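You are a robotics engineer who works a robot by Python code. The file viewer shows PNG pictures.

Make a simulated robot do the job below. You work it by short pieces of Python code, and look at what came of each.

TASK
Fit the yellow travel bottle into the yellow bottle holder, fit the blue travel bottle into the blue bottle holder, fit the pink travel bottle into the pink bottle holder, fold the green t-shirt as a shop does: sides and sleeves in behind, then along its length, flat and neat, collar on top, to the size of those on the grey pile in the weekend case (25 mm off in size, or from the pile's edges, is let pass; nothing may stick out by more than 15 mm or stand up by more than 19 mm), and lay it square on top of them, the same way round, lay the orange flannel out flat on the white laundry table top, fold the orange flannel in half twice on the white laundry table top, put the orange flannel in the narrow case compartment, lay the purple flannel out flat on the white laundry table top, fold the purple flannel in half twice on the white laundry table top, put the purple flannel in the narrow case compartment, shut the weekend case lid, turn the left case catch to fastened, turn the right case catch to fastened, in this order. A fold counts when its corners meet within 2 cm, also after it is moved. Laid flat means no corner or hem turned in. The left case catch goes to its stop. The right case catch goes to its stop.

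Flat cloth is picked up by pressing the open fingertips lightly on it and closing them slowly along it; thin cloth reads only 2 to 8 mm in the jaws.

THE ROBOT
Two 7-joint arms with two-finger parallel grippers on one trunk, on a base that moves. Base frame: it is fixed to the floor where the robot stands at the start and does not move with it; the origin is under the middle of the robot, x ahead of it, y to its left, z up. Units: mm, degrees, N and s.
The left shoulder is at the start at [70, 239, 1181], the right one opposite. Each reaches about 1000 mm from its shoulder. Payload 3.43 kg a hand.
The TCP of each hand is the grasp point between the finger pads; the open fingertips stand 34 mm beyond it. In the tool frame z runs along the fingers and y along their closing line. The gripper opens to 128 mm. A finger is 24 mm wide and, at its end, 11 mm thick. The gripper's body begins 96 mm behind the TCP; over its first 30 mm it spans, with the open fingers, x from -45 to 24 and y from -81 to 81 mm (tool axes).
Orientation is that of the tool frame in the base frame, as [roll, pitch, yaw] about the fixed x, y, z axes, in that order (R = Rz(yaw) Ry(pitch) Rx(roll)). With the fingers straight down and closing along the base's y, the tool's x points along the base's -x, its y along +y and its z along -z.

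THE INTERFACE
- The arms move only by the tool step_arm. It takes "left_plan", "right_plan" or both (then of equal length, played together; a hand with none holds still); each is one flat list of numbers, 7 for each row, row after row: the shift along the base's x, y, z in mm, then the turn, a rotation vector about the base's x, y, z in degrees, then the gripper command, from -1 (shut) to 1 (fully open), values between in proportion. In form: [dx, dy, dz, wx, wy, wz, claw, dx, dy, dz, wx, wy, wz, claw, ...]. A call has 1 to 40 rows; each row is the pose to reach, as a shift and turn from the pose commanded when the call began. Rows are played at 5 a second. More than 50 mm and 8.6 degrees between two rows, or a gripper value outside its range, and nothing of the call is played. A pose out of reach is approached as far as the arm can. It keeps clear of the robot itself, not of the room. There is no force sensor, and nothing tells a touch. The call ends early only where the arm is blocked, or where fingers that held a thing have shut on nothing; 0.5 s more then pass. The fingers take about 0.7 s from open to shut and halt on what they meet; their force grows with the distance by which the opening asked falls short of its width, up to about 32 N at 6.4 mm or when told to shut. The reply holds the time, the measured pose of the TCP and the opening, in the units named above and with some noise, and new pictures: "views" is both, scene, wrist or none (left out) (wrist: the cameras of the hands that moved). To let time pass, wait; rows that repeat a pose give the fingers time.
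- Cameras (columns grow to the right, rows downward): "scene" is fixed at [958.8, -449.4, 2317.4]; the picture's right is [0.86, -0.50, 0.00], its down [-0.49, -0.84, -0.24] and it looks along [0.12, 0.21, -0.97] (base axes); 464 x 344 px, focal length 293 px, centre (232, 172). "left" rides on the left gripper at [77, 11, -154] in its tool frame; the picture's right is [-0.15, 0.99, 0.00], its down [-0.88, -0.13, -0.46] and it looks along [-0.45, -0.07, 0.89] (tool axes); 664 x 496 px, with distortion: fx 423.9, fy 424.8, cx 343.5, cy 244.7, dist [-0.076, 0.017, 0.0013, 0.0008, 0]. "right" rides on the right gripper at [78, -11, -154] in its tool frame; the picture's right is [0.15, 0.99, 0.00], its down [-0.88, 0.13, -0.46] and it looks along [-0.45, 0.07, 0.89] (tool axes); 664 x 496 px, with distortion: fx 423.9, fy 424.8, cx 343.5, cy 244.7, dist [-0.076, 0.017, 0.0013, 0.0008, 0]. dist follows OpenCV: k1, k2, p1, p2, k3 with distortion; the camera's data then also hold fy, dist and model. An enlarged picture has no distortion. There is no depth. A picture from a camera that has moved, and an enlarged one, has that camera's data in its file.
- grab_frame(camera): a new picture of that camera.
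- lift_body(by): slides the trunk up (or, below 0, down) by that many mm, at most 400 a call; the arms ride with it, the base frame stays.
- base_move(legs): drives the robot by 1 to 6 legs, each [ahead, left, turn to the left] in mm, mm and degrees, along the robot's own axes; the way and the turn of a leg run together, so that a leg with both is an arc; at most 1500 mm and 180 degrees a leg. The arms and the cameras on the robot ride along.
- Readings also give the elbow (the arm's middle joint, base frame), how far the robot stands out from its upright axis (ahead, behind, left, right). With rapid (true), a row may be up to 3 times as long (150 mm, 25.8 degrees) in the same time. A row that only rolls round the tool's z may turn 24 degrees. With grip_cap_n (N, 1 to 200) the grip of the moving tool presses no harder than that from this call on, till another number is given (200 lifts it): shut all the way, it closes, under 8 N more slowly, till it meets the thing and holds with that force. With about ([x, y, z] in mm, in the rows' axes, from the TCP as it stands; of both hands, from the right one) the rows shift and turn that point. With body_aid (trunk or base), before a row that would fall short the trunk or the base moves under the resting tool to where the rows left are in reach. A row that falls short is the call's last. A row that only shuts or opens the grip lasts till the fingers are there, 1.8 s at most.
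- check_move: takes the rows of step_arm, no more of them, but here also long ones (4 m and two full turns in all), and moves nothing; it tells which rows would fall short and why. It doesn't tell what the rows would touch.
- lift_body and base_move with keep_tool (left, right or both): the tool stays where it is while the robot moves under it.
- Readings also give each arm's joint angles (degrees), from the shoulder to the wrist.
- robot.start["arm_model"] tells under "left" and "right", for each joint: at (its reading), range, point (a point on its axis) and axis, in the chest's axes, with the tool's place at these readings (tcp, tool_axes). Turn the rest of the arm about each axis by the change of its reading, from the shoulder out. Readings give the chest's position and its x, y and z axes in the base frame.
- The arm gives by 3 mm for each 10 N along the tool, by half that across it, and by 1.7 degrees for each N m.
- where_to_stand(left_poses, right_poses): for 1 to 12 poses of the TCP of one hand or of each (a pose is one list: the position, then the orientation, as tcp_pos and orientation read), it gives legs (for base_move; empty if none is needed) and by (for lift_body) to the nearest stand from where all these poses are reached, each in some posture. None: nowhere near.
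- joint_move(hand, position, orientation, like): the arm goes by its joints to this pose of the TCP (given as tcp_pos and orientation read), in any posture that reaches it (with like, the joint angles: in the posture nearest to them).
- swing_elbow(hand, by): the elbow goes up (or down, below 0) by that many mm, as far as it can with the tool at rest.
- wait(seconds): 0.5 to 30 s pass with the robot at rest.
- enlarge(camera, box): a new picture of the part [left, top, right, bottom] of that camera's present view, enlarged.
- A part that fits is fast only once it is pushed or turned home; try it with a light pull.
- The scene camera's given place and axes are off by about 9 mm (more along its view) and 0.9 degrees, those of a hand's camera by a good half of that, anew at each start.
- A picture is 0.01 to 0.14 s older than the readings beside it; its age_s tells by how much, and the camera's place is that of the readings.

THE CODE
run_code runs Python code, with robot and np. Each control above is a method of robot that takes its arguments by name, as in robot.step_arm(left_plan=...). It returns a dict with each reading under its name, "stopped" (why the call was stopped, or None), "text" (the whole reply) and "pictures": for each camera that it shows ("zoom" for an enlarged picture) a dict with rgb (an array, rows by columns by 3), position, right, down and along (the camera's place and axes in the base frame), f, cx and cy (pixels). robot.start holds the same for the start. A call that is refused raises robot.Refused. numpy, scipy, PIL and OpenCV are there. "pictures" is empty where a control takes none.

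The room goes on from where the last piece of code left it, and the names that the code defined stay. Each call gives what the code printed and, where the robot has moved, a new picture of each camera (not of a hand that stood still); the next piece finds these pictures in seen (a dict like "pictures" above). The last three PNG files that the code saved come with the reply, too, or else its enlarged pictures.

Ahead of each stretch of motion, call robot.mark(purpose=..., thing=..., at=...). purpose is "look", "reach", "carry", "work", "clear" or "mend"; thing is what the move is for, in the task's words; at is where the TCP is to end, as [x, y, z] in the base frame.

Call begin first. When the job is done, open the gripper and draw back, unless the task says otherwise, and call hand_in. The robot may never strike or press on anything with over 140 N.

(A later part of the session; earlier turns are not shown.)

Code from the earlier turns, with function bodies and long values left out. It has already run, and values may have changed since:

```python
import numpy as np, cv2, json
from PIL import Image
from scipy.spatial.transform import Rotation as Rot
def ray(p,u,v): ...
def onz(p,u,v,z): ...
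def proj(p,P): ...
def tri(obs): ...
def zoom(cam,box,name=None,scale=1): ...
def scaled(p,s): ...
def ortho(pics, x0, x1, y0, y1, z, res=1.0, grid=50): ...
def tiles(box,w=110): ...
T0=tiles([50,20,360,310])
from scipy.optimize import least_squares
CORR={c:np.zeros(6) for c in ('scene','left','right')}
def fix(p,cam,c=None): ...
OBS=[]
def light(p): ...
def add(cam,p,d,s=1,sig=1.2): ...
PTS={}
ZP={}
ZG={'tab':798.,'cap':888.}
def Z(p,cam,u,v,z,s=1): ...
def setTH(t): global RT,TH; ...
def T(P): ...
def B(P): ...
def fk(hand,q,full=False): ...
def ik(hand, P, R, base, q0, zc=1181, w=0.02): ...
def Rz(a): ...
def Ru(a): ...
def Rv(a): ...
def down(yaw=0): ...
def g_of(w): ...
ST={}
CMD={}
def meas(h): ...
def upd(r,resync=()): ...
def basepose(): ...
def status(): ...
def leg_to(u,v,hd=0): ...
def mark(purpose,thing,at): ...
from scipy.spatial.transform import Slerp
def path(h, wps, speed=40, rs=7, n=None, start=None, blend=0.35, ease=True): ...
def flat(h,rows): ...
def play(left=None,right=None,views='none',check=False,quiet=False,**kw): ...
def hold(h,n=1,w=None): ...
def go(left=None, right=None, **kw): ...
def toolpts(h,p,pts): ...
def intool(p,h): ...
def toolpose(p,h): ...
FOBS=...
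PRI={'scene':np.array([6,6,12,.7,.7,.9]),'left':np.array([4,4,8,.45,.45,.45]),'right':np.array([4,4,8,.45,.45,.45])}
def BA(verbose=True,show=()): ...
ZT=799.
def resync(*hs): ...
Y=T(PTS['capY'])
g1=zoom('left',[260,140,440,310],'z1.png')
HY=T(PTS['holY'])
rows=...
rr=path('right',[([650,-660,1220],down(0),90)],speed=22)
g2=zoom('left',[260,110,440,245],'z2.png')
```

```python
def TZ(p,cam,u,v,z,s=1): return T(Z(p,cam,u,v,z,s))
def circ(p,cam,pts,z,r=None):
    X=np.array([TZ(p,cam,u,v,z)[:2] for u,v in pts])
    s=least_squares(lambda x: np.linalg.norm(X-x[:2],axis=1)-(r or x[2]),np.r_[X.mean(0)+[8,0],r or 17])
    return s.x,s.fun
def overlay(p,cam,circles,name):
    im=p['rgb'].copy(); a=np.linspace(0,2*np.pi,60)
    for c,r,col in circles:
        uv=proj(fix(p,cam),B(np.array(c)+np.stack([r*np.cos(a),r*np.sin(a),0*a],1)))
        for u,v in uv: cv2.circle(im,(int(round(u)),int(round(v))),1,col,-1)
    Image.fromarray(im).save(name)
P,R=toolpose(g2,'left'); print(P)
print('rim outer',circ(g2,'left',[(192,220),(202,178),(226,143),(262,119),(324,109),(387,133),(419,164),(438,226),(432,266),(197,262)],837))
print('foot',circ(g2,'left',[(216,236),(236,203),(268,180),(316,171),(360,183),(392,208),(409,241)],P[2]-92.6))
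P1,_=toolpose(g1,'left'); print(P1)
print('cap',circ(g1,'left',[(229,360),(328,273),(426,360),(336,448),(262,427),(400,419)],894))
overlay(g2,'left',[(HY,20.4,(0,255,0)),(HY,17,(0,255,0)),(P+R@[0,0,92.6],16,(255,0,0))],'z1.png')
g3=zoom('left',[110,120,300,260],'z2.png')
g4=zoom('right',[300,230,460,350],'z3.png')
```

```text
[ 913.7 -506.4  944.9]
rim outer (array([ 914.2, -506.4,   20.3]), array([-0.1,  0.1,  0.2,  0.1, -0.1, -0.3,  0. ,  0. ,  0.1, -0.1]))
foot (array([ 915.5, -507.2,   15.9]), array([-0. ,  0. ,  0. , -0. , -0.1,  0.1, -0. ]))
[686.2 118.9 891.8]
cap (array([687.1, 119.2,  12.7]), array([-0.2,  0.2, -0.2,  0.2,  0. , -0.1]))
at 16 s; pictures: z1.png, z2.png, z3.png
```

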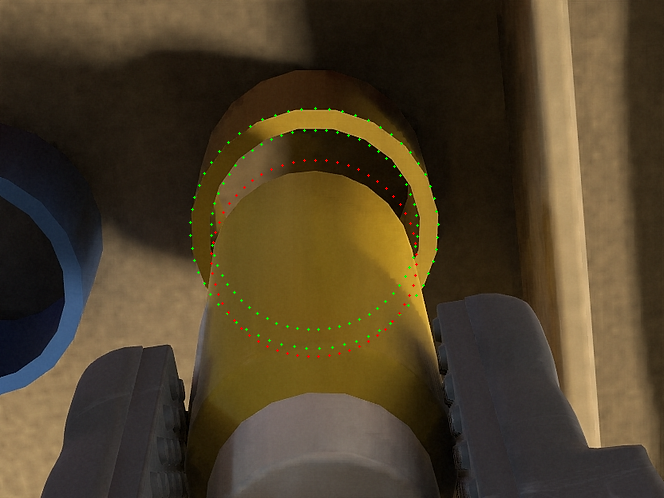

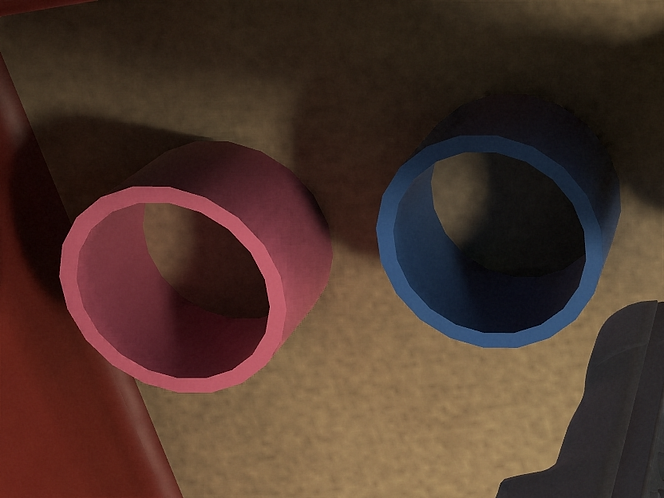

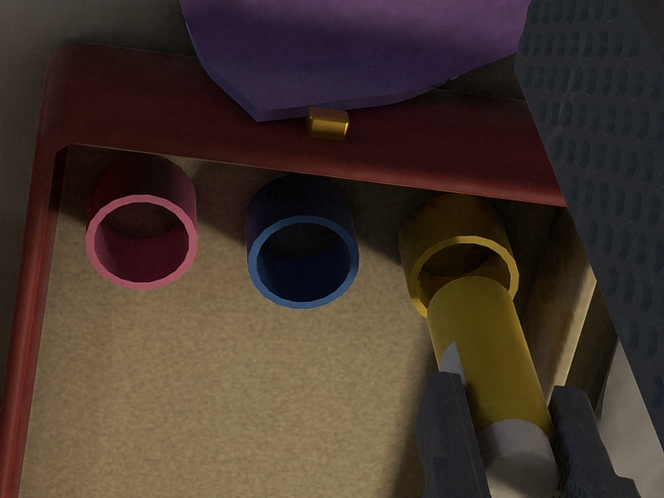

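```python
c=CMD['left'][0]+[-1.3,0.8,0]
rows=path('left',[([c[0],c[1],934],),([c[0],c[1],922],),([c[0],c[1],897],)],speed=[6,6,8])
go(left=rows)
```

```text
left P [ 912.8 -505.9  897.7] d [-0.1 -0.2  0.7] dR [-0.1 -0.3  0.2] w 30.2 q [  99.  -11. -111.   72.  105.  -71.   80.] el [ 819.2 -190.8 1234. ]
right P [ 648.9 -661.2 1220.7] d [-1.1 -1.2  0.7] dR [ 0.2  0.1 -0.1] w 91.2 q [ 156.   68. -110.  132.  -44.  105. -114.] el [ 490.8 -938.8 1349. ]
t 18.5 base [ 337.7 -313.5   -0.5] chest z 1181.8 stopped None
at 18 s; pictures: scene, left
```

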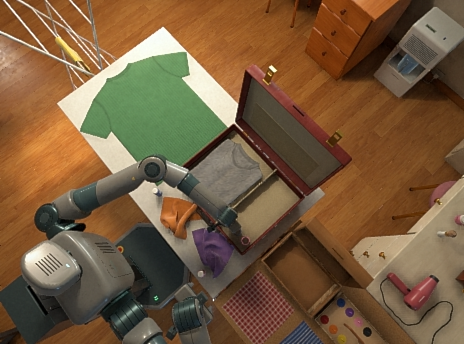

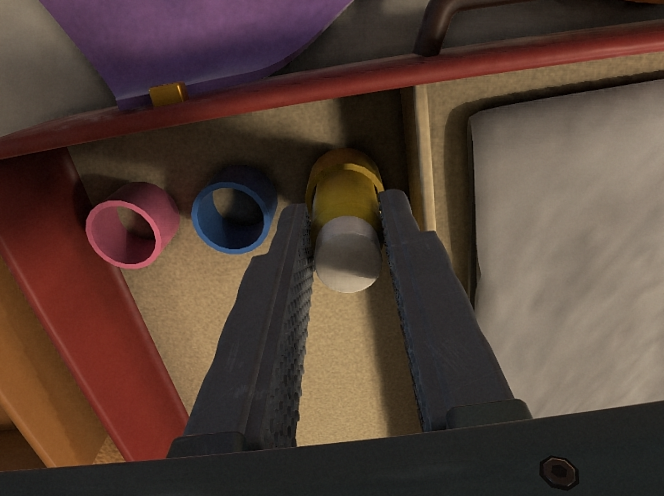

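```python
mark('work','yellow travel bottle',[c[0],c[1],893])
go(left=path('left',[([c[0],c[1],890],)],speed=4,ease=False))
g5=zoom('left',[260,140,440,310],'z1.png')
```

```text
left P [ 912.9 -506.1  897.5] d [-0.  -0.4  7.5] dR [-0.2 -0.4  0.3] w 30.2 q [  98.  -12. -111.   72.  105.  -71.   80.] el [ 819.  -191.8 1232. ]
right P [ 647.8 -660.8 1221. ] d [-2.2 -0.8  1. ] dR [ 0.1 -0.  -0.1] w 91.2 q [ 156.   68. -110.  132.  -44.  105. -114.] el [ 491.7 -939.  1349. ]
t 19.1 base [ 337.7 -313.5   -0.5] chest z 1182.1 stopped None
at 19 s; pictures: scene, z1.png
```

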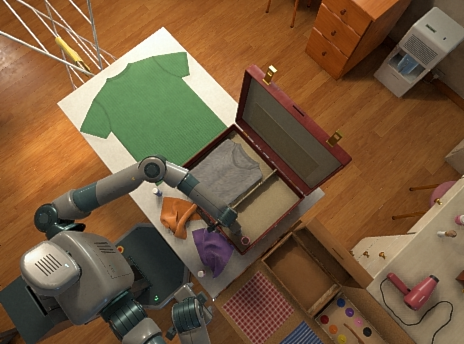

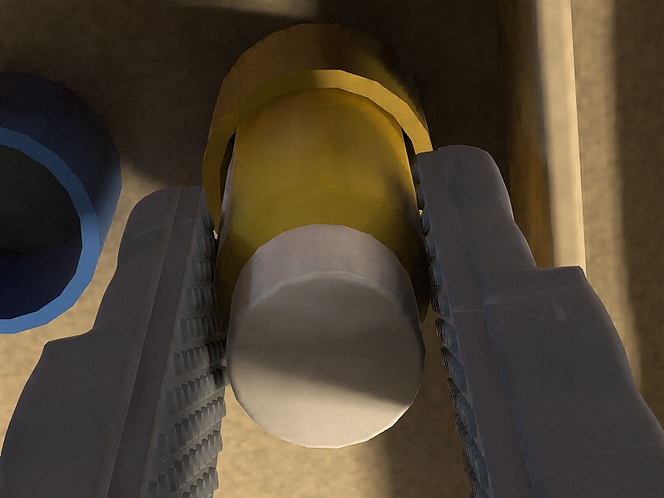

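```python
for z in (799,802,805,808):
    print(z,circ(g2,'left',[(212,133),(232,103),(265,80),(318,69),(358,79),(392,103),(414,135)],z,20.3)[0], circ(g3,'left',[(144,205),(144,238),(160,275),(190,302),(225,317),(262,319)],z,17)[0])
print(circ(g3,'left',[(60,268),(74,218),(132,186),(196,193),(262,240),(287,305),(272,356),(216,393),(150,386),(84,338)],837))
print(circ(g3,'left',[(376,232),(392,175),(458,135),(530,143),(586,188),(603,250),(581,314),(520,348),(452,340),(396,295)],837))
```

```text
799 [ 915.9 -506.7   20.3] [ 930.2 -654.    17. ]
802 [ 915.3 -506.7   20.3] [ 929.3 -652.5   17. ]
805 [ 914.8 -506.6   20.3] [ 928.4 -651.    17. ]
808 [ 914.2 -506.5   20.3] [ 927.6 -649.6   17. ]
(array([ 914.6, -626.2,   20.6]), array([-0.3,  0.2, -0. , -0. ,  0.1, -0. , -0.3,  0.2,  0.1,  0. ]))
(array([ 914.4, -566.2,   20.7]), array([-0.2,  0. , -0.2,  0.1,  0.3, -0.3, -0.1,  0. ,  0.2,  0.1]))
at 19 s; pictures: none, as the robot has not moved
```

```python
pts=[(144,205),(144,238),(160,275),(190,302),(225,317),(262,319)]
for z in (800,802,804,806,808):
    X=np.array([TZ(g3,'left',u,v,z)[:2] for u,v in pts]); print(z,np.linalg.norm(X-[914.6,-626.2],axis=1))
pts=[(76,272),(92,227),(140,202),(196,212),(246,250),(269,302),(254,352),(207,379),(152,370),(96,329)]
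X=np.array([TZ(g3,'left',u,v,837)[:2] for u,v in pts]); print(np.linalg.norm(X-[914.6,-626.2],axis=1))
pts=[(223,140),(262,148),(300,176),(324,212),(333,250),(324,284)]
for z in (800,802,804,806,808):
    X=np.array([TZ(g3,'left',u,v,z)[:2] for u,v in pts]); print(z,np.linalg.norm(X-[914.6,-626.2],axis=1))
```

```text
800 [20.2 21.2 22.1 21.9 21.4 20.5]
802 [19.4 20.2 20.9 20.7 20.3 19.7]
804 [18.7 19.2 19.7 19.5 19.3 18.9]
806 [18.  18.2 18.5 18.3 18.2 18.2]
808 [17.4 17.2 17.3 17.1 17.2 17.5]
[17.5 17.6 17.6 17.1 17.  17.3 17.4 17.7 17.2 17.4]
800 [18.4 18.1 17.4 17.5 18.4 19.3]
802 [19.  18.9 18.3 18.3 18.9 19.4]
804 [19.5 19.7 19.3 19.1 19.5 19.5]
806 [20.1 20.6 20.2 20.  20.  19.7]
808 [20.8 21.4 21.1 20.8 20.6 19.9]
at 19 s; pictures: none, as the robot has not moved
```

```python
go(left=path('left',[([c[0],c[1],900],)],speed=6,ease=False))
```

```text
left P [ 912.8 -506.   900.5] d [-0.1 -0.3  0.5] dR [-0.1 -0.3  0.2] w 30.2 q [  99.  -11. -110.   72.  105.  -72.   80.] el [ 819.2 -190.8 1234. ]
right P [ 648.5 -661.1 1221.1] d [-1.5 -1.1  1.1] dR [ 0.2 -0.  -0.1] w 91.2 q [ 156.   68. -110.  132.  -44.  105. -114.] el [ 490.8 -938.8 1349. ]
t 20.1 base [ 337.6 -313.5   -0.5] chest z 1181.8 stopped None
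at 20 s; pictures: scene, left
```

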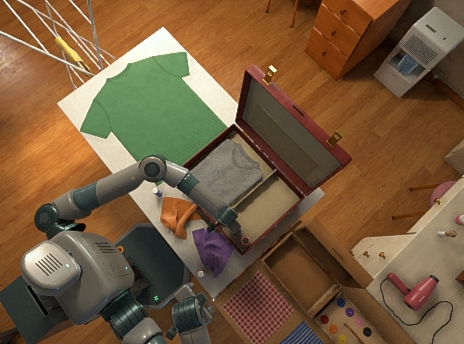

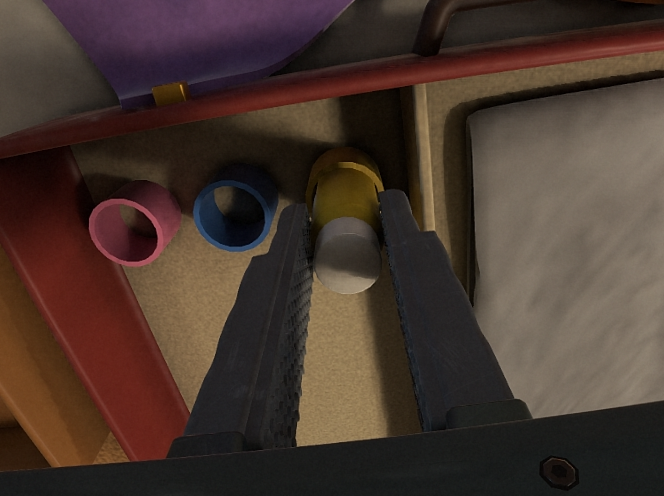

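```python
Bc=T(PTS['capB'])
mark('clear','yellow travel bottle',[c[0],c[1],960])
rows=path('left',[([c[0],c[1],896],)],n=1,ease=False); rows+= [(rows[-1][0],rows[-1][1],44.)]
play(left=rows,quiet=True)
mark('reach','blue travel bottle',[Bc[0],Bc[1],891])
rows=path('left',[([c[0],c[1],945],None,44),([880,-440,990],None,54),([765,-205,995],),([Bc[0],Bc[1],960],None,56)],speed=[25,40,45,28])
go(left=rows)
p=robot.grab_frame(camera='left')['pictures']['left']
uv=proj(fix(p,'left'),PTS['capB'])[0]
g1=zoom('left',[uv[0]-90,uv[1]-80,uv[0]+90,uv[1]+55],'z1.png')
overlay(g1,'left',[(Bc,12.8,(255,0,0))],'z1.png')
```

```text
left P [ 738.4 -151.7  960.8] d [-0.8  0.2  0.8] dR [-0.1 -0.2  0.2] w 56.0 q [ 114.   38. -116.  140.   94.  -69.   97.] el [ 739.9  167.7 1314. ]
right P [ 648.4 -660.6 1220.8] d [-1.6 -0.6  0.8] dR [ 0.2 -0.  -0.1] w 91.2 q [ 156.   68. -110.  132.  -44.  105. -115.] el [ 490.6 -939.8 1347. ]
t 24.8 base [ 337.7 -313.5   -0.5] chest z 1181.1 stopped None
at 25 s; pictures: scene, left, z1.png
```

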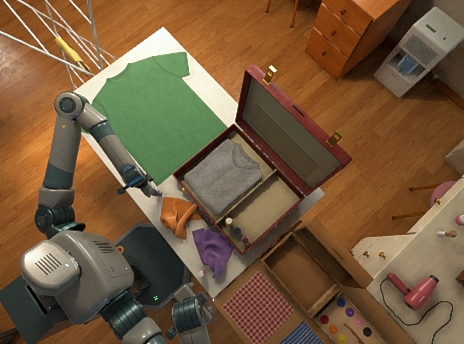

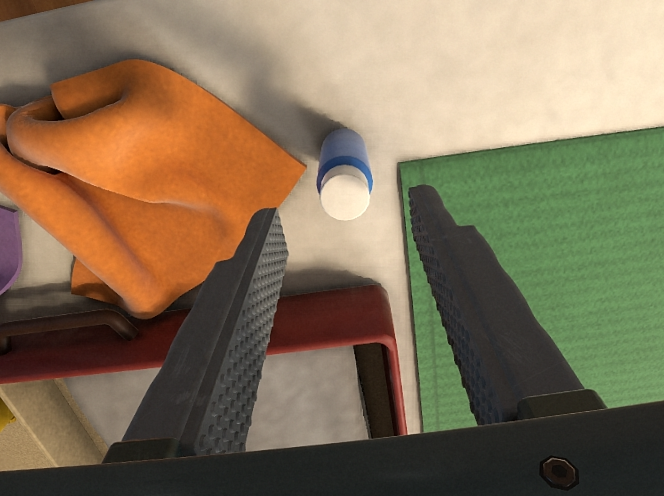

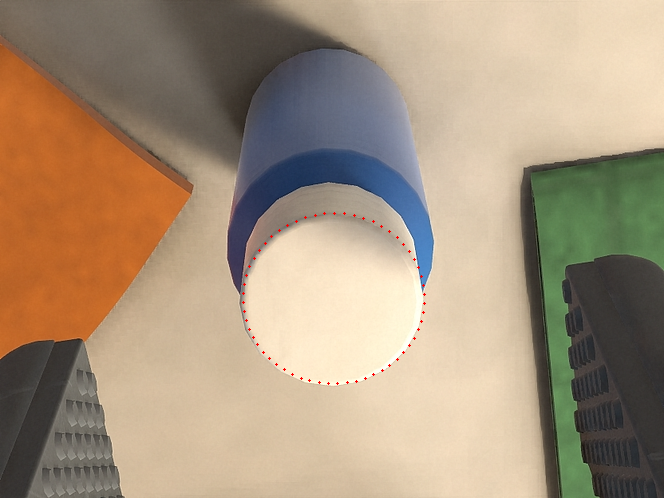

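```python
blueview=p; g1b=g1
go(left=path('left',[([Bc[0]+0.8,Bc[1]-0.3,891],down(0),52)],speed=20),quiet=True)
play(left=hold('left',1,0),grip_cap_n=16)
assert 28<ST['left_gripper_width']<34
HB=np.array([914.4,-566.2,837]); HP=np.array([914.6,-626.2,837])
mark('carry','blue travel bottle',[HB[0],HB[1],897])
rows=path('left',[([745,-165,960],),([790,-290,1015],),([890,-520,1015],),([HB[0]-0.5,HB[1]+0.6,985],),([HB[0]-0.5,HB[1]+0.6,944],)],speed=[30,42,42,26,18])
go(left=rows)
g2=zoom('left',[260,110,440,245],'z2.png')
P,R=toolpose(g2,'left')
overlay(g2,'left',[(HB,20.4,(0,255,0)),(HB,17.3,(0,255,0)),([HB[0],HB[1],P[2]-92.6],16,(255,0,0))],'z2.png')
```

```text
left P [ 740.  -152.6  891.8] d [-0.  -0.4  0.8] dR [ 0.  -0.1  0.2] w 30.2 q [ 106.   36. -120.  139.   83.  -67.  101.] el [ 762.3  156.5 1265. ]
right P [ 648.1 -660.7 1220.9] d [-1.9 -0.7  0.9] dR [ 0.2 -0.  -0.1] w 91.2 q [ 156.   68. -110.  132.  -44.  105. -115.] el [ 490.6 -939.8 1347. ]
t 27.6 base [ 337.7 -313.5   -0.5] chest z 1181.1 stopped None
left P [ 913.6 -566.1  944.3] d [-0.3 -0.5  0.3] dR [ 0.1 -0.1  0.2] w 30.2 q [ 101.  -20. -108.   59.  110.  -77.   76.] el [ 795.4 -250.6 1245. ]
right P [ 648.3 -661.  1220.8] d [-1.7 -1.   0.8] dR [ 0.2 -0.  -0.1] w 91.2 q [ 156.   68. -110.  132.  -44.  105. -114.] el [ 490.8 -938.8 1349. ]
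t 32.0 base [ 337.7 -313.5   -0.5] chest z 1180.5 stopped None
at 32 s; pictures: scene, left, z2.png
```

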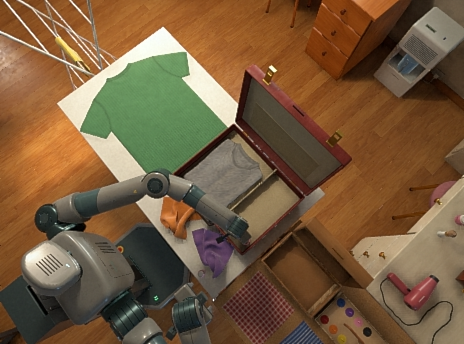

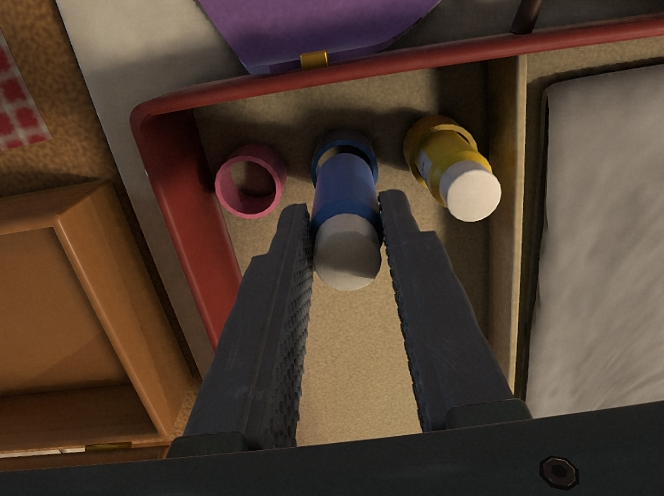

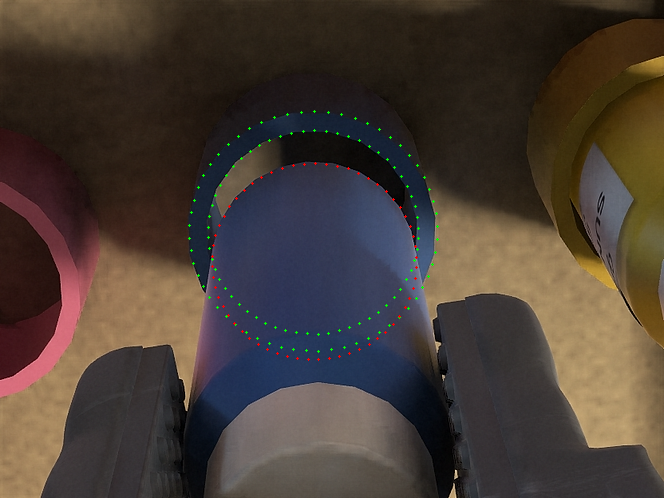

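```python
c=CMD['left'][0].copy()
go(left=path('left',[([c[0],c[1],925],),([c[0],c[1],902],),([c[0],c[1],893],)],speed=[8,11,5]))
```

```text
left P [ 914.1 -566.4  897.5] d [ 0.2 -0.8  4.5] dR [ 0.  -0.4  0.3] w 30.2 q [  96.  -20. -110.   58.  107.  -75.   76.] el [ 797.8 -254.1 1214. ]
right P [ 647.5 -660.6 1221.1] d [-2.5 -0.6  1.1] dR [ 0.1 -0.  -0.1] w 91.2 q [ 156.   68. -110.  132.  -44.  105. -114.] el [ 490.8 -938.8 1349. ]
t 33.8 base [ 337.7 -313.5   -0.5] chest z 1180.7 stopped None
at 34 s; pictures: scene, left
```

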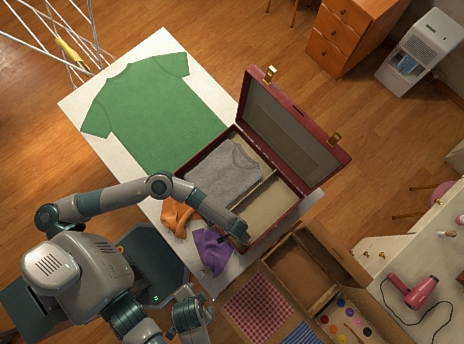

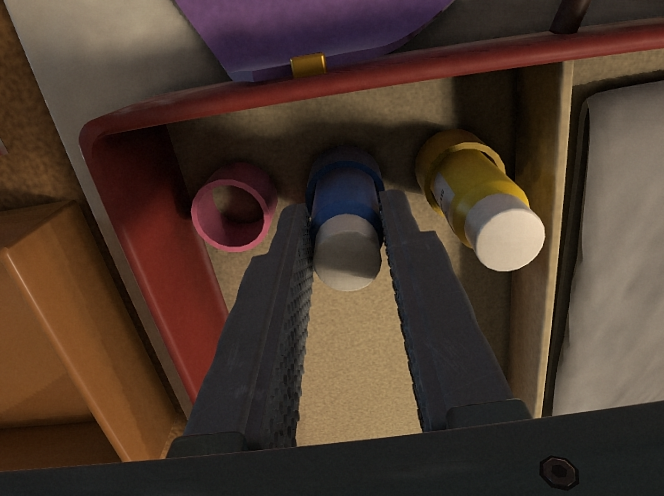

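```python
def tcam(p,cam):
    q=fix(p,cam)
    for k in ('position','right','down','along'): q[k]=T(q[k])
    return q
def top(pics,cam,u0,u1,v0,v1,z,res=1.0,grid=50,name='o.png'):
    im,raw=ortho([tcam(p,cam) for p in pics],u0,u1,v0,v1,z,res,grid)
    if name: Image.fromarray(im).save(name)
    return im,raw
top(T0,'scene',600,1400,-150,660,803,0.8,name='z1.png')
top(T0,'scene',830,1310,-690,-110,815,0.5,name='z2.png')
top([blueview],'left',830,1000,-480,-110,815,0.5,name='z3.png');
```

```text
at 34 s; pictures: z1.png, z2.png, z3.png
```

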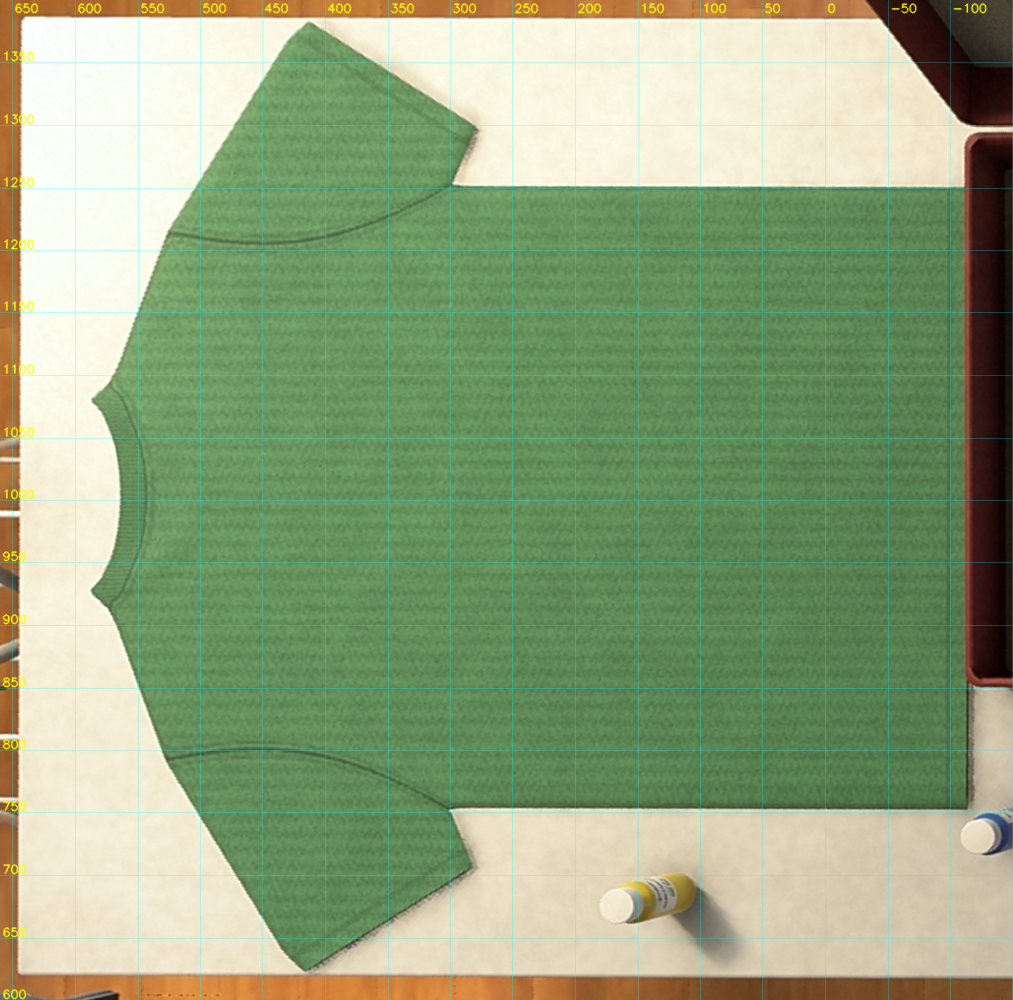

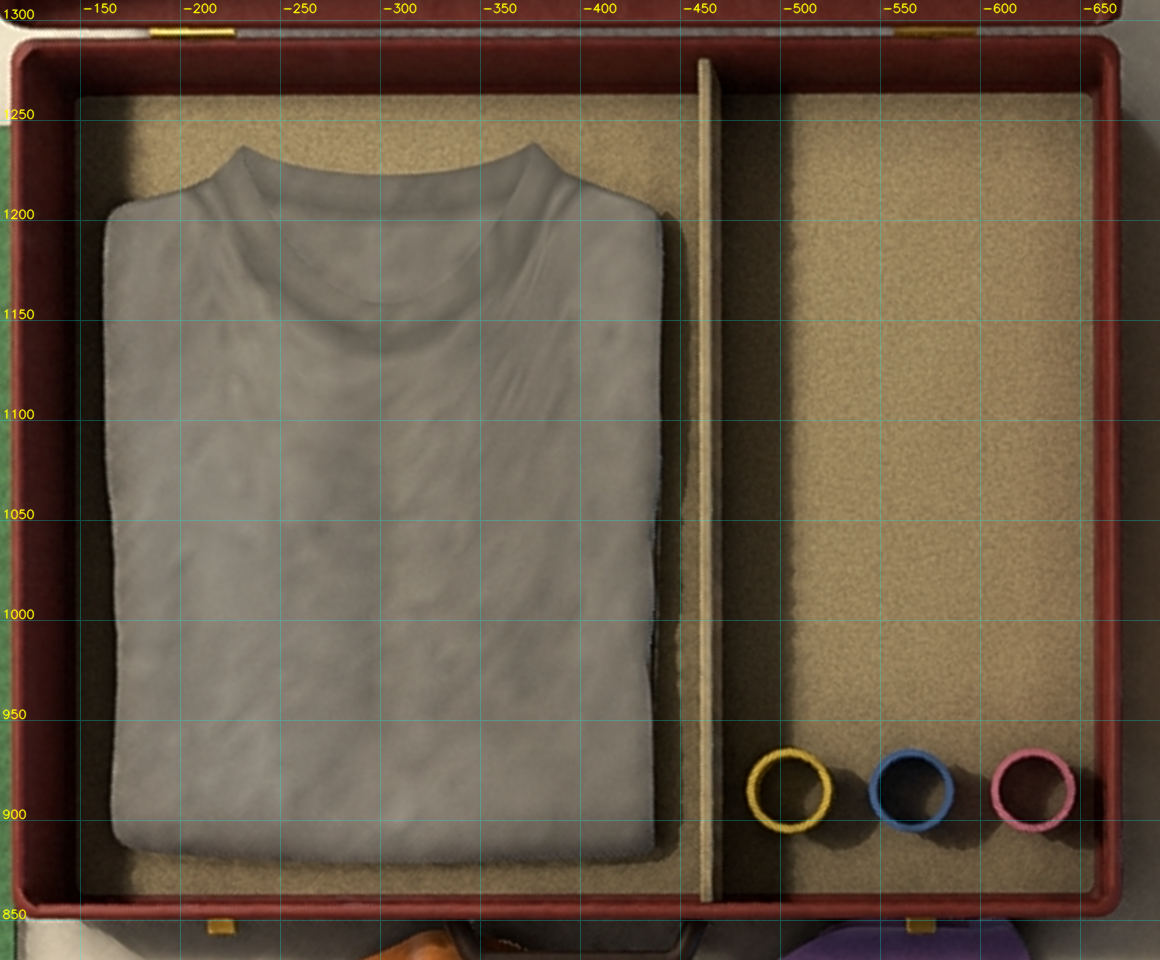

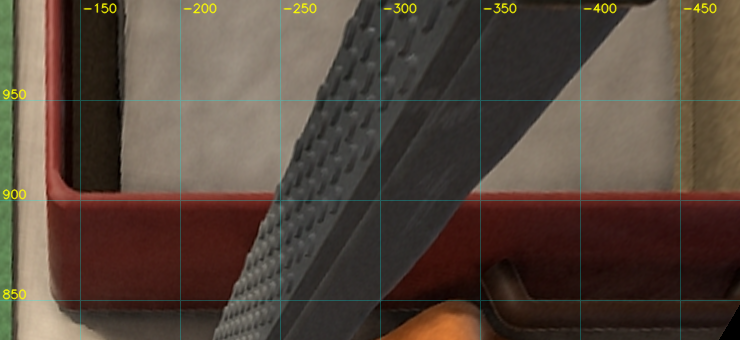

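```python
def chain(h,poses,base,q0,zc=1181,n=4,show=True):
    q=np.array(q0,float); out=[]; prev=None; worst=0
    for P,R in poses:
        P=np.array(P,float)
        if prev is not None:
            sl=Slerp([0,1],Rot.from_matrix([prev[1],R]))
            for s in np.arange(1,n)/n:
                q,e,pts=ik(h,prev[0]+(P-prev[0])*s,sl(s).as_matrix(),base,q,zc); worst=max(worst,e)
        q,e,pts=ik(h,P,R,base,q,zc); prev=(P,R); worst=max(worst,e)
        if show: print(' ',h,P,np.round(q),'err',round(e,1),'elbow',np.round(pts[3]))
    return q,worst
qL=np.array([121,90,-132,139,82,-83,50.]); qR=np.array(ST['right_joint angles'])
for base,zc in (((440,-120,0),1181),((420,-100,0),1260)):
    print(base,zc)
    chain('left',[([660,410,1000],down(-90)),([650,410,833],down(-90)),([865,410,1010],down(-90)),([1080,410,845],Rv(25)@down(-90))],base,qL+[0,0,0,0,0,0,-90],zc)
    chain('right',[([658,-600,1000],down(-90)),([658,-600,891],down(-90)),([915,-626,1000],down(-90)),([915,-626,897],down(-90)),([780,-95,950],down(-90)),([780,-95,833],down(-90)),([960,-95,845],Rv(25)@down(-90))],base,qR+[0,0,0,0,0,0,90],zc)
for base,zc in (((510,150,-15),1181),((560,150,0),1181)):
    print(base,zc)
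    chain('left',[([1300,410,950],down(-90)),([1360,410,833],down(-90)),([1140,410,1010],down(-90)),([925,410,845],Rv(-25)@down(-90))],base,[100,20,-110,60,110,-75,0],zc)
    chain('right',[([1200,-95,950],down(-90)),([1230,-95,833],down(-90)),([1050,-95,845],Rv(-25)@down(-90))],base,[100,20,-110,60,-70,75,-40],zc)
```

```text
(440, -120, 0) 1181
  left [ 660.  410. 1000.] [ 117.  117.  -94.  141.   98. -112.  -64.] err 0.0 elbow [ 367.  518. 1105.]
  left [650. 410. 833.] [ 116.  125. -126.  139.   70.  -92.  -71.] err 0.0 elbow [ 321.  488. 1066.]
  left [ 865.  410. 1010.] [ 127.   87. -118.  117.   96.  -98.  -60.] err 0.0 elbow [ 559.  547. 1199.]
  left [1080.  410.  845.] [  89.   39. -119.   41.  112.  -95.  -92.] err 0.0 elbow [ 860.  370. 1160.]
  right [ 658. -600. 1000.] [121. 113. -98. 141. -77. 112. -58.] err 32.4 elbow [ 397. -767. 1109.]
  right [ 658. -600.  891.] [  98.  114. -108.  141.  -96.   86.  -62.] err 32.2 elbow [ 368. -763. 1152.]
  right [ 915. -626. 1000.] [105.  80. -99. 112. -85.  95. -58.] err 0.0 elbow [ 613. -775. 1205.]
  right [ 915. -626.  897.] [  96.   80. -105.  112.  -92.   81.  -58.] err 0.0 elbow [ 616. -775. 1185.]
  right [780. -95. 950.] [ 97.   9. -95. 133. -88.  82.  33.] err 0.0 elbow [ 936. -391. 1230.]
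  right [780. -95. 833.] [  86.    8. -107.  130. -105.   79.   34.] err 0.0 elbow [ 938. -385. 1141.]
  right [960. -95. 845.] [ 82.  10. -97.  82. -73.  89. -19.] err 0.0 elbow [ 933. -403. 1117.]
(420, -100, 0) 1260
  left [ 660.  410. 1000.] [ 120.  116. -114.  141.   85. -102.  -63.] err 7.1 elbow [ 356.  537. 1167.]
  left [650. 410. 833.] [ 114.  115. -144.  134.   60.  -76.  -62.] err 0.0 elbow [ 353.  537. 1169.]
  left [ 865.  410. 1010.] [ 126.   83. -132.  117.   91.  -83.  -57.] err 0.0 elbow [ 566.  562. 1288.]
  left [1080.  410.  845.] [  78.   27. -123.   16.  119.  -94. -103.] err 0.1 elbow [ 873.  307. 1159.]
  right [ 658. -600. 1000.] [ 127.  117. -118.  141.  -94.  106.  -63.] err 13.7 elbow [ 364. -732. 1144.]
  right [ 658. -600.  891.] [ 120.  118. -136.  139. -113.   89.  -63.] err 0.0 elbow [ 345. -727. 1149.]
  right [ 915. -626. 1000.] [ 124.   76. -135.  107.  -86.   76.  -62.] err 0.0 elbow [ 609. -748. 1313.]
  right [ 915. -626.  897.] [ 111.   72. -139.  104.  -90.   61.  -61.] err 0.0 elbow [ 640. -740. 1294.]
  right [780. -95. 950.] [  99.    9. -113.  131.  -97.   68.   32.] err 0.0 elbow [ 915. -375. 1318.]
  right [780. -95. 833.] [  87.    7. -123.  124. -112.   65.   33.] err 0.0 elbow [ 918. -362. 1223.]
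  right [960. -95. 845.] [  81.    9. -109.   74.  -70.   79.  -29.] err 0.0 elbow [ 912. -372. 1184.]
(510, 150, -15) 1181
  left [1300.  410.  950.] [ 103.   48. -114.   72.  103.  -80.  -55.] err 0.0 elbow [1010.  576. 1238.]
  left [1360.  410.  833.] [  88.   38. -112.   46.  105.  -73.  -68.] err 0.0 elbow [1047.  501. 1160.]
  left [1140.  410. 1010.] [ 114.   65. -112.  108.  100.  -87.  -33.] err 0.0 elbow [ 928.  673. 1258.]
  left [925. 410. 845.] [ 108.   78. -144.  141.   44.  -61.    0.] err 90.7 elbow [ 856.  735. 1191.]
  right [1200.  -95.  950.] [ 100.   11. -110.   65.  -73.   78.  -55.] err 0.0 elbow [ 910. -259. 1245.]
  right [1230.  -95.  833.] [  89.    5. -112.   50.  -76.   72.  -62.] err 0.0 elbow [ 929. -217. 1163.]
  right [1050.  -95.  845.] [  94.   31. -116.  119. -126.   63.   -4.] err 0.0 elbow [ 838. -384. 1193.]
(560, 150, 0) 1181
  left [1300.  410.  950.] [ 100.   30. -111.   69.  104.  -79.  -54.] err 0.0 elbow [1012.  579. 1240.]
  left [1360.  410.  833.] [  87.   19. -110.   42.  104.  -74.  -68.] err 0.0 elbow [1045.  501. 1152.]
  left [1140.  410. 1010.] [ 112.   46. -111.  107.  103.  -81.  -32.] err 0.0 elbow [ 934.  675. 1290.]
  left [925. 410. 845.] [ 106.   48. -144.  141.   42.  -58.   17.] err 87.2 elbow [ 928.  696. 1238.]
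  right [1200.  -95.  950.] [ 106.   39. -115.   95.  -78.   75.  -38.] err 0.0 elbow [ 974. -333. 1268.]
  right [1230.  -95.  833.] [  95.   34. -117.   85.  -83.   66.  -41.] err 0.0 elbow [1001. -306. 1201.]
  right [1050.  -95.  845.] [  92.   52. -119.  139. -136.   73.    8.] err 0.0 elbow [ 916. -410. 1178.]
at 34 s; pictures: none, as the robot has not moved
```

```python
z=zoom('scene',[0,195,200,344],'z1.png',2)
def wrist(P,R): return np.array(P,float)-236*R[:,2]
def margin(base,zc,Ls,Rs):
    Rb=Rz(base[2]); m=1e9
    for poses,sy in ((Ls,239.5),(Rs,-239.5)):
        sh=Rb@[70,sy,0]+[base[0],base[1],zc]
        for P,R in poses:
            d=np.linalg.norm(wrist(P,R)-sh); m=min(m,d-325,762-d)
    return m
def search(Ls,Rs,us,vs,hs,zs,k=8):
    out=[(round(margin((u,v,h),z,Ls,Rs)),u,v,h,z) for u in us for v in vs for h in hs for z in zs]
    out.sort(reverse=True); return out[:k]
nearL=[([660,410,930],down(-90)),([650,410,833],down(-90)),([760,410,940],down(-90)),([865,410,1010],down(-90)),([1080,410,845],Rv(20)@down(-90))]
nearR=[([658,-600,960],down(-90)),([658,-600,891],down(-90)),([915,-626,1000],down(-90)),([915,-626,897],down(-90)),([780,-95,930],down(-90)),([780,-95,833],down(-90)),([960,-95,845],Rv(20)@down(-90))]
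farL=[([1340,410,900],down(-90)),([1360,410,833],down(-90)),([1140,410,1010],down(-90)),([1000,410,920],Rv(-12)@down(-90)),([925,410,845],Rv(-20)@down(-90))]
farR=[([1230,-95,900],down(-90)),([1230,-95,833],down(-90)),([1050,-95,845],Rv(-20)@down(-90))]
for zc in (1181,1260,1340,1400):
    print(zc,search(nearL,nearR,range(250,521,15),range(-200,201,20),(-10,0,10),[zc],3))
    print(zc,search(farL,farR,range(450,571,15),range(-100,301,20),(-30,-20,-10,0),[zc],3))
```

```text
1181 [(13, 385, -120, -10, 1181), (13, 370, -100, -10, 1181), (7, 370, -120, -10, 1181)]
1181 [(28, 570, -100, -20, 1181), (17, 555, -100, -20, 1181), (16, 570, -100, -10, 1181)]
1260 [(12, 385, -100, -10, 1260), (11, 400, -100, -10, 1260), (8, 400, -120, -10, 1260)]
1260 [(28, 570, -60, -20, 1260), (21, 570, -80, -20, 1260), (19, 555, -40, -20, 1260)]
1340 [(26, 430, -100, -10, 1340), (20, 445, -100, -10, 1340), (20, 415, -80, -10, 1340)]
1340 [(21, 570, 20, -20, 1340), (20, 570, 40, -20, 1340), (18, 570, 60, -10, 1340)]
1400 [(37, 475, -80, -10, 1400), (35, 475, -100, -10, 1400), (34, 490, -80, -10, 1400)]
1400 [(9, 570, 180, -20, 1400), (9, 570, 160, -20, 1400), (9, 570, 140, -20, 1400)]
at 34 s; pictures: z1.png
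```

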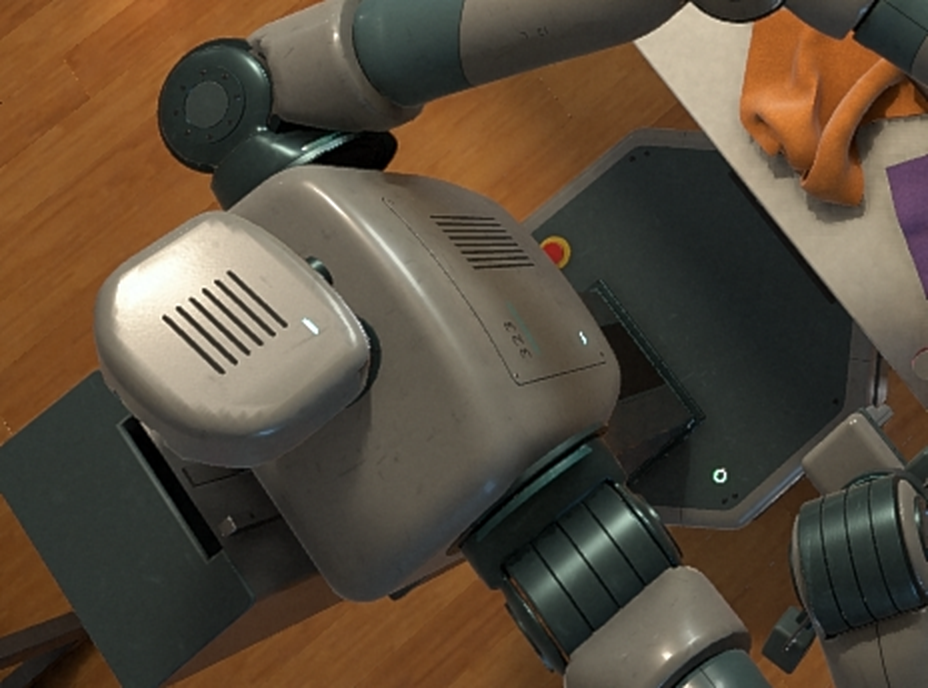

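```python
for base,zc in (((375,-110,-10),1181),((430,-100,-10),1340)):
    print(base,zc)
    chain('left',nearL,base,qL+[0,0,0,0,0,0,-90],zc)
    chain('right',nearR,base,qR+[0,0,0,0,0,0,90],zc)
for base,zc in (((570,-100,-20),1181),((570,20,-20),1340)):
    print(base,zc)
    chain('left',farL,base,[100,50,-110,60,110,-75,-50],zc)
    chain('right',farR,base,[100,20,-110,60,-70,75,-40],zc)
```

```text
(375, -110, -10) 1181
  left [660. 410. 930.] [ 112.  126. -102.  138.   86. -103.  -67.] err 0.0 elbow [ 346.  510. 1090.]
  left [650. 410. 833.] [ 112.  130. -120.  136.   71.  -92.  -70.] err 0.0 elbow [ 323.  495. 1068.]
  left [760. 410. 940.] [ 118.  111. -110.  128.   86. -101.  -62.] err 0.0 elbow [ 453.  537. 1111.]
  left [ 865.  410. 1010.] [ 121.   95. -108.  113.   93. -103.  -62.] err 0.0 elbow [ 561.  537. 1169.]
  left [1080.  410.  845.] [  87.   49. -114.   38.  108.  -93.  -93.] err 0.0 elbow [ 838.  360. 1154.]
  right [ 658. -600.  960.] [ 133.   87. -132.  137.  -88.   90.  -51.] err 0.0 elbow [ 376. -786. 1197.]
  right [ 658. -600.  891.] [ 126.   86. -138.  136.  -98.   80.  -50.] err 0.0 elbow [ 383. -787. 1192.]
  right [ 915. -626. 1000.] [ 119.   53. -126.   92.  -73.   77.  -68.] err 0.0 elbow [ 597. -722. 1301.]
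  right [ 915. -626.  897.] [ 109.   52. -129.   92.  -78.   67.  -66.] err 0.0 elbow [ 616. -723. 1258.]
  right [780. -95. 930.] [ 110.   -1. -112.  117.  -80.   62.   11.] err 0.0 elbow [ 808. -394. 1321.]
  right [780. -95. 833.] [ 102.   -4. -120.  115.  -92.   57.   16.] err 0.0 elbow [ 826. -374. 1254.]
  right [960. -95. 845.] [  89.   -8. -110.   59.  -63.   84.  -38.] err 0.0 elbow [ 832. -343. 1164.]
(430, -100, -10) 1340
  left [660. 410. 930.] [  98.  129. -129.  136.   62.  -72.  -67.] err 0.0 elbow [ 359.  509. 1284.]
  left [650. 410. 833.] [  81.  109. -144.  127.   44.  -43.  -43.] err 0.0 elbow [ 490.  551. 1332.]
  left [760. 410. 940.] [  82.  109. -117.  129.   69.  -63.  -55.] err 0.0 elbow [ 501.  552. 1340.]
  left [ 865.  410. 1010.] [  88.  100. -105.  121.   82.  -76.  -58.] err 0.0 elbow [ 571.  553. 1333.]
  left [1080.  410.  845.] [  70.   51. -106.   44.  105.  -79.  -89.] err 0.0 elbow [ 866.  383. 1231.]
  right [ 658. -600.  960.] [ 115.   93. -144.  137. -113.   71.  -52.] err 0.0 elbow [ 392. -771. 1316.]
  right [ 658. -600.  891.] [  99.   84. -144.  131. -122.   57.  -44.] err 0.0 elbow [ 448. -777. 1325.]
  right [ 915. -626. 1000.] [ 106.   59. -130.  100.  -86.   63.  -62.] err 0.0 elbow [ 634. -737. 1387.]
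  right [ 915. -626.  897.] [  94.   55. -131.   94.  -90.   52.  -62.] err 0.0 elbow [ 666. -724. 1339.]
  right [780. -95. 930.] [  82.    1. -114.  120. -109.   74.   23.] err 0.0 elbow [ 879. -401. 1272.]
  right [780. -95. 833.] [  74.    0. -121.  111. -118.   69.   21.] err 0.0 elbow [ 863. -393. 1205.]
  right [960. -95. 845.] [  71.   -5. -107.   62.  -82.   79.  -34.] err 0.0 elbow [ 863. -352. 1197.]
(570, -100, -20) 1181
  left [1340.  410.  900.] [ 100.   72. -115.   60.  100.  -79.  -83.] err 0.0 elbow [1008.  419. 1197.]
  left [1360.  410.  833.] [  90.   66. -115.   51.  106.  -71.  -88.] err 0.0 elbow [1037.  389. 1168.]
  left [1140.  410. 1010.] [ 111.  100.  -97.  104.   90. -104.  -65.] err 0.0 elbow [ 830.  516. 1162.]
  left [1000.  410.  920.] [ 111.  128. -103.  131.   78.  -91.  -67.] err 0.0 elbow [ 635.  512. 1086.]
  left [925. 410. 845.] [ 102.  144. -114.  137.   66.  -67.  -73.] err 0.0 elbow [ 513.  470. 1100.]
  right [1230.  -95.  900.] [  94.  -20. -108.   50.  -75.   78.  -43.] err 0.0 elbow [ 983. -317. 1198.]
  right [1230.  -95.  833.] [ 82. -20. -99.  46. -91.  80. -43.] err 0.0 elbow [ 979. -315. 1125.]
  right [1050.  -95.  845.] [  87.   -6. -106.  110. -118.   79.   12.] err 0.0 elbow [ 977. -421. 1155.]
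(570, 20, -20) 1340
  left [1340.  410.  900.] [  84.   62. -117.   65.  102.  -59.  -69.] err 0.0 elbow [1055.  486. 1302.]
  left [1360.  410.  833.] [  74.   54. -115.   50.  108.  -55.  -77.] err 0.0 elbow [1077.  441. 1251.]
  left [1140.  410. 1010.] [  95.   91. -111.  115.   83.  -76.  -45.] err 0.0 elbow [ 886.  617. 1331.]
  left [1000.  410.  920.] [  88.  105. -130.  137.   45.  -57.  -24.] err 0.0 elbow [ 779.  646. 1321.]
  left [925. 410. 845.] [  68.   95. -144.  136.   -7.  -50.   20.] err 0.0 elbow [ 842.  632. 1322.]
  right [1230.  -95.  900.] [  82.  -10. -116.   52.  -80.   66.  -49.] err 0.0 elbow [ 976. -274. 1269.]
  right [1230.  -95.  833.] [  75.  -13. -118.   41.  -82.   63.  -54.] err 0.0 elbow [ 966. -245. 1218.]
  right [1050.  -95.  845.] [  79.    5. -124.  107. -136.   63.   12.] err 0.0 elbow [ 943. -383. 1242.]
at 34 s; pictures: none, as the robot has not moved
```

```python
def now_for(P,R,fut):
    b=basepose(); Rr=Rz(b[2]-fut[2])
    return Rr@(np.array(P,float)-[fut[0],fut[1],0])+[b[0],b[1],0], Rr@R
fut=(375,-110,-10)
Pn,Rn=now_for([660,410,935],down(-90),fut); print(Pn)
mark('clear','blue travel bottle',Pn)
rows=[(np.array([c[0],c[1],896.5]),down(0),0.),(np.array([c[0],c[1],896.5]),down(0),42.)]
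play(left=rows,quiet=True)
rows=path('left',[([c[0],c[1],948],None,42),([890,-480,1000],down(-5)),([760,-80,1010],down(-40)),([640,150,975],down(-68)),(Pn,Rn,42)],speed=[25,40,48,48,40])
go(left=rows)
mark('reach','pink travel bottle',[658,-600,891])
r=robot.base_move(legs=[leg_to(*fut)]); upd(r,('left','right')); status()
```

```text
[533.1 246.4 935. ]
left P [532.1 247.6 935.7] d [-1.1  1.2  0.7] dR [-0.2 -0.   0.2] w 42.2 q [101. 125. -97. 138.  88. -97. -66.] el [ 198.4  297.8 1134. ]
right P [ 648.4 -659.4 1221.2] d [-1.6  0.6  1.2] dR [ 0.1  0.1 -0.1] w 91.2 q [ 156.   68. -110.  132.  -45.  105. -115.] el [ 491.6 -939.9 1347. ]
t 41.2 base [ 337.7 -313.5   -0.5] chest z 1180.7 stopped None
left P [658.5 412.9 936.3] d [0. 0. 0.] dR [0. 0. 0.] w 42.2 q [101. 125. -96. 138.  88. -97. -66.] el [ 338.2  517.7 1134. ]
right P [ 624.  -500.9 1221.1] d [0. 0. 0.] dR [0. 0. 0.] w 91.2 q [ 156.   68. -110.  132.  -45.  105. -115.] el [ 423.7 -751.1 1347. ]
t 43.6 base [ 375.1 -107.8   -9.9] chest z 1180.7 stopped None
at 44 s; pictures: scene, right, left
```

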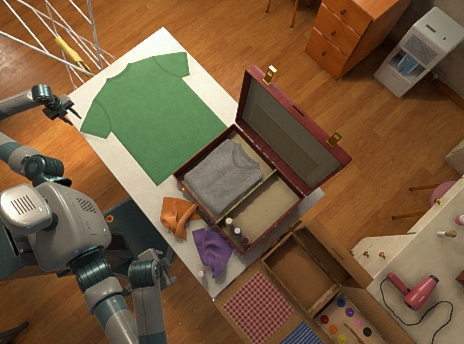

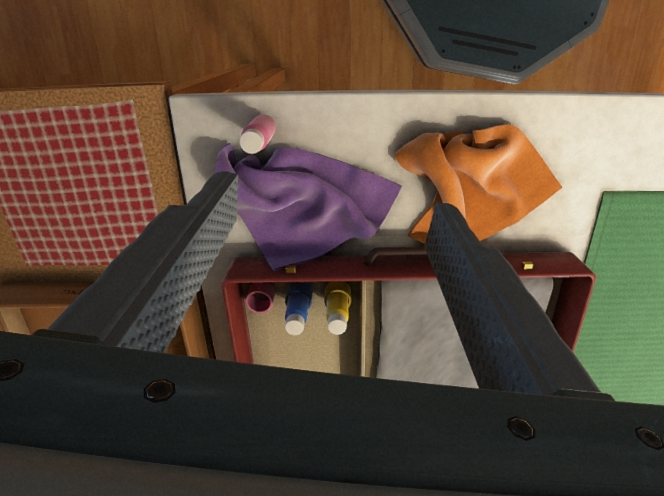

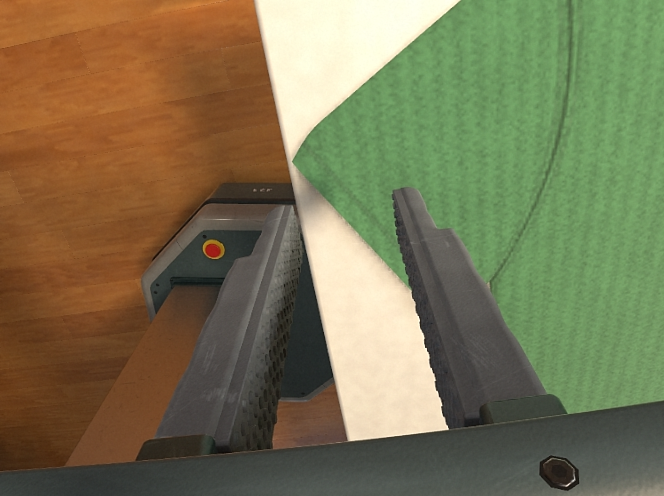

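```python
def settle(*hs):
    for h in hs:
        p=robot.grab_frame(camera=h)['pictures'][h]; P,R=toolpose(p,h); CMD[h][:2]=[P,R]; print(h,'settled',P)
def grab(h): return robot.grab_frame(camera=h)['pictures'][h]
settle('left','right')
Pk=T(PTS['capP'])
print(TZ(grab('right'),'right',252,142,894))
rows=path('right',[([660,-585,1060],down(-70),62),([Pk[0],Pk[1],962],down(-90),56)],speed=[35,25])
go(right=rows)
p=grab('right'); uv=proj(fix(p,'right'),PTS['capP'])[0]
g1=zoom('right',[uv[0]-90,uv[1]-80,uv[0]+90,uv[1]+55],'z1.png')
overlay(g1,'right',[(Pk,12.8,(255,0,0))],'z1.png')
```

```text
left settled [658.4 412.6 936.2]
right settled [ 623.9 -500.9 1220.9]
[ 656.6 -598.6  894. ]
left P [658.5 412.9 936.2] d [0.1 0.3 0. ] dR [-0.  -0.1 -0. ] w 42.2 q [101. 125. -96. 138.  88. -97. -66.] el [ 338.2  517.7 1134. ]
right P [ 658.  -601.1  961.9] d [-0.  -0.9 -0.1] dR [-0.2  0.3  0.3] w 56.0 q [ 131.   88. -129.  137.  -87.   91.  -52.] el [ 374.1 -783.9 1193. ]
t 47.7 base [ 375.1 -107.8   -9.9] chest z 1180.7 stopped None
at 48 s; pictures: scene, right, z1.png
```

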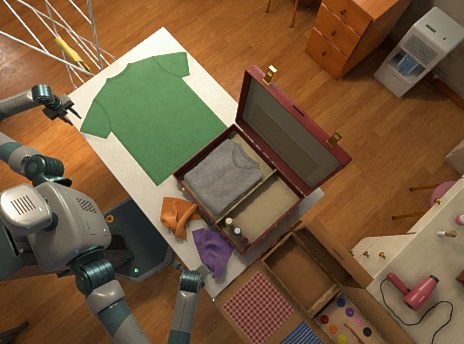

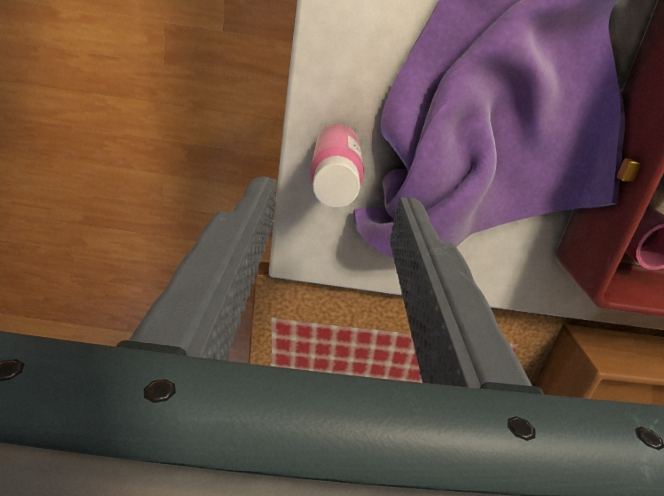

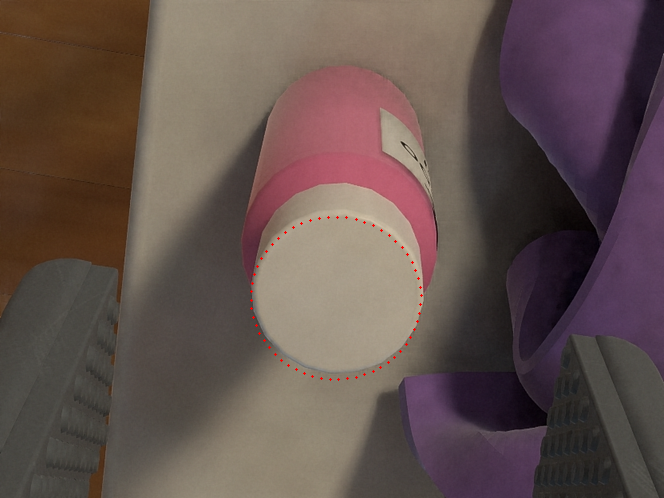

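```python
pinkview=p
go(right=path('right',[([658.2,-598.6,891.5],down(-90),48)],speed=20),quiet=True)
play(right=hold('right',1,0),grip_cap_n=16)
assert 28<ST['right_gripper_width']<34
zg=meas('right')[0][2]-ZT
mark('carry','pink travel bottle',[HP[0],HP[1],897])
rows=path('right',[([665,-601,950],),([770,-618,1005],),([885,-626,1005],),([HP[0],HP[1],980],),([HP[0],HP[1],944],)],speed=[28,38,38,24,18])
go(right=rows)
g2=zoom('right',[250,100,430,235],'z2.png')
P,R=toolpose(g2,'right')
overlay(g2,'right',[(HP,20.4,(0,255,0)),(HP,17.3,(0,255,0)),([HP[0],HP[1],P[2]-zg],16,(255,0,0))],'z2.png')
```

```text
left P [658.6 412.8 936.2] d [0.2 0.2 0. ] dR [-0.  -0.1 -0. ] w 42.2 q [101. 125. -96. 138.  88. -97. -66.] el [ 338.2  517.7 1132. ]
right P [ 658.  -599.7  891.4] d [-0.2 -1.1 -0.1] dR [-0.2  0.  -0.1] w 30.0 q [ 120.   87. -132.  136.  -97.   81.  -50.] el [ 380.  -784.9 1183. ]
t 50.9 base [ 375.1 -107.8   -9.9] chest z 1178.7 stopped None
left P [658.8 413.  936.1] d [ 0.4  0.4 -0.1] dR [-0.  -0.1  0.1] w 42.2 q [101. 125. -96. 138.  88. -97. -66.] el [ 337.   516.8 1132. ]
right P [ 915.4 -627.1  944.1] d [ 0.8 -0.9  0.1] dR [-0.2  0.  -0.1] w 30.0 q [ 107.   56. -115.   93.  -82.   79.  -65.] el [ 597.5 -733.3 1241. ]
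t 54.1 base [ 375.1 -107.8   -9.9] chest z 1178.9 stopped None
at 54 s; pictures: scene, right, z2.png
```

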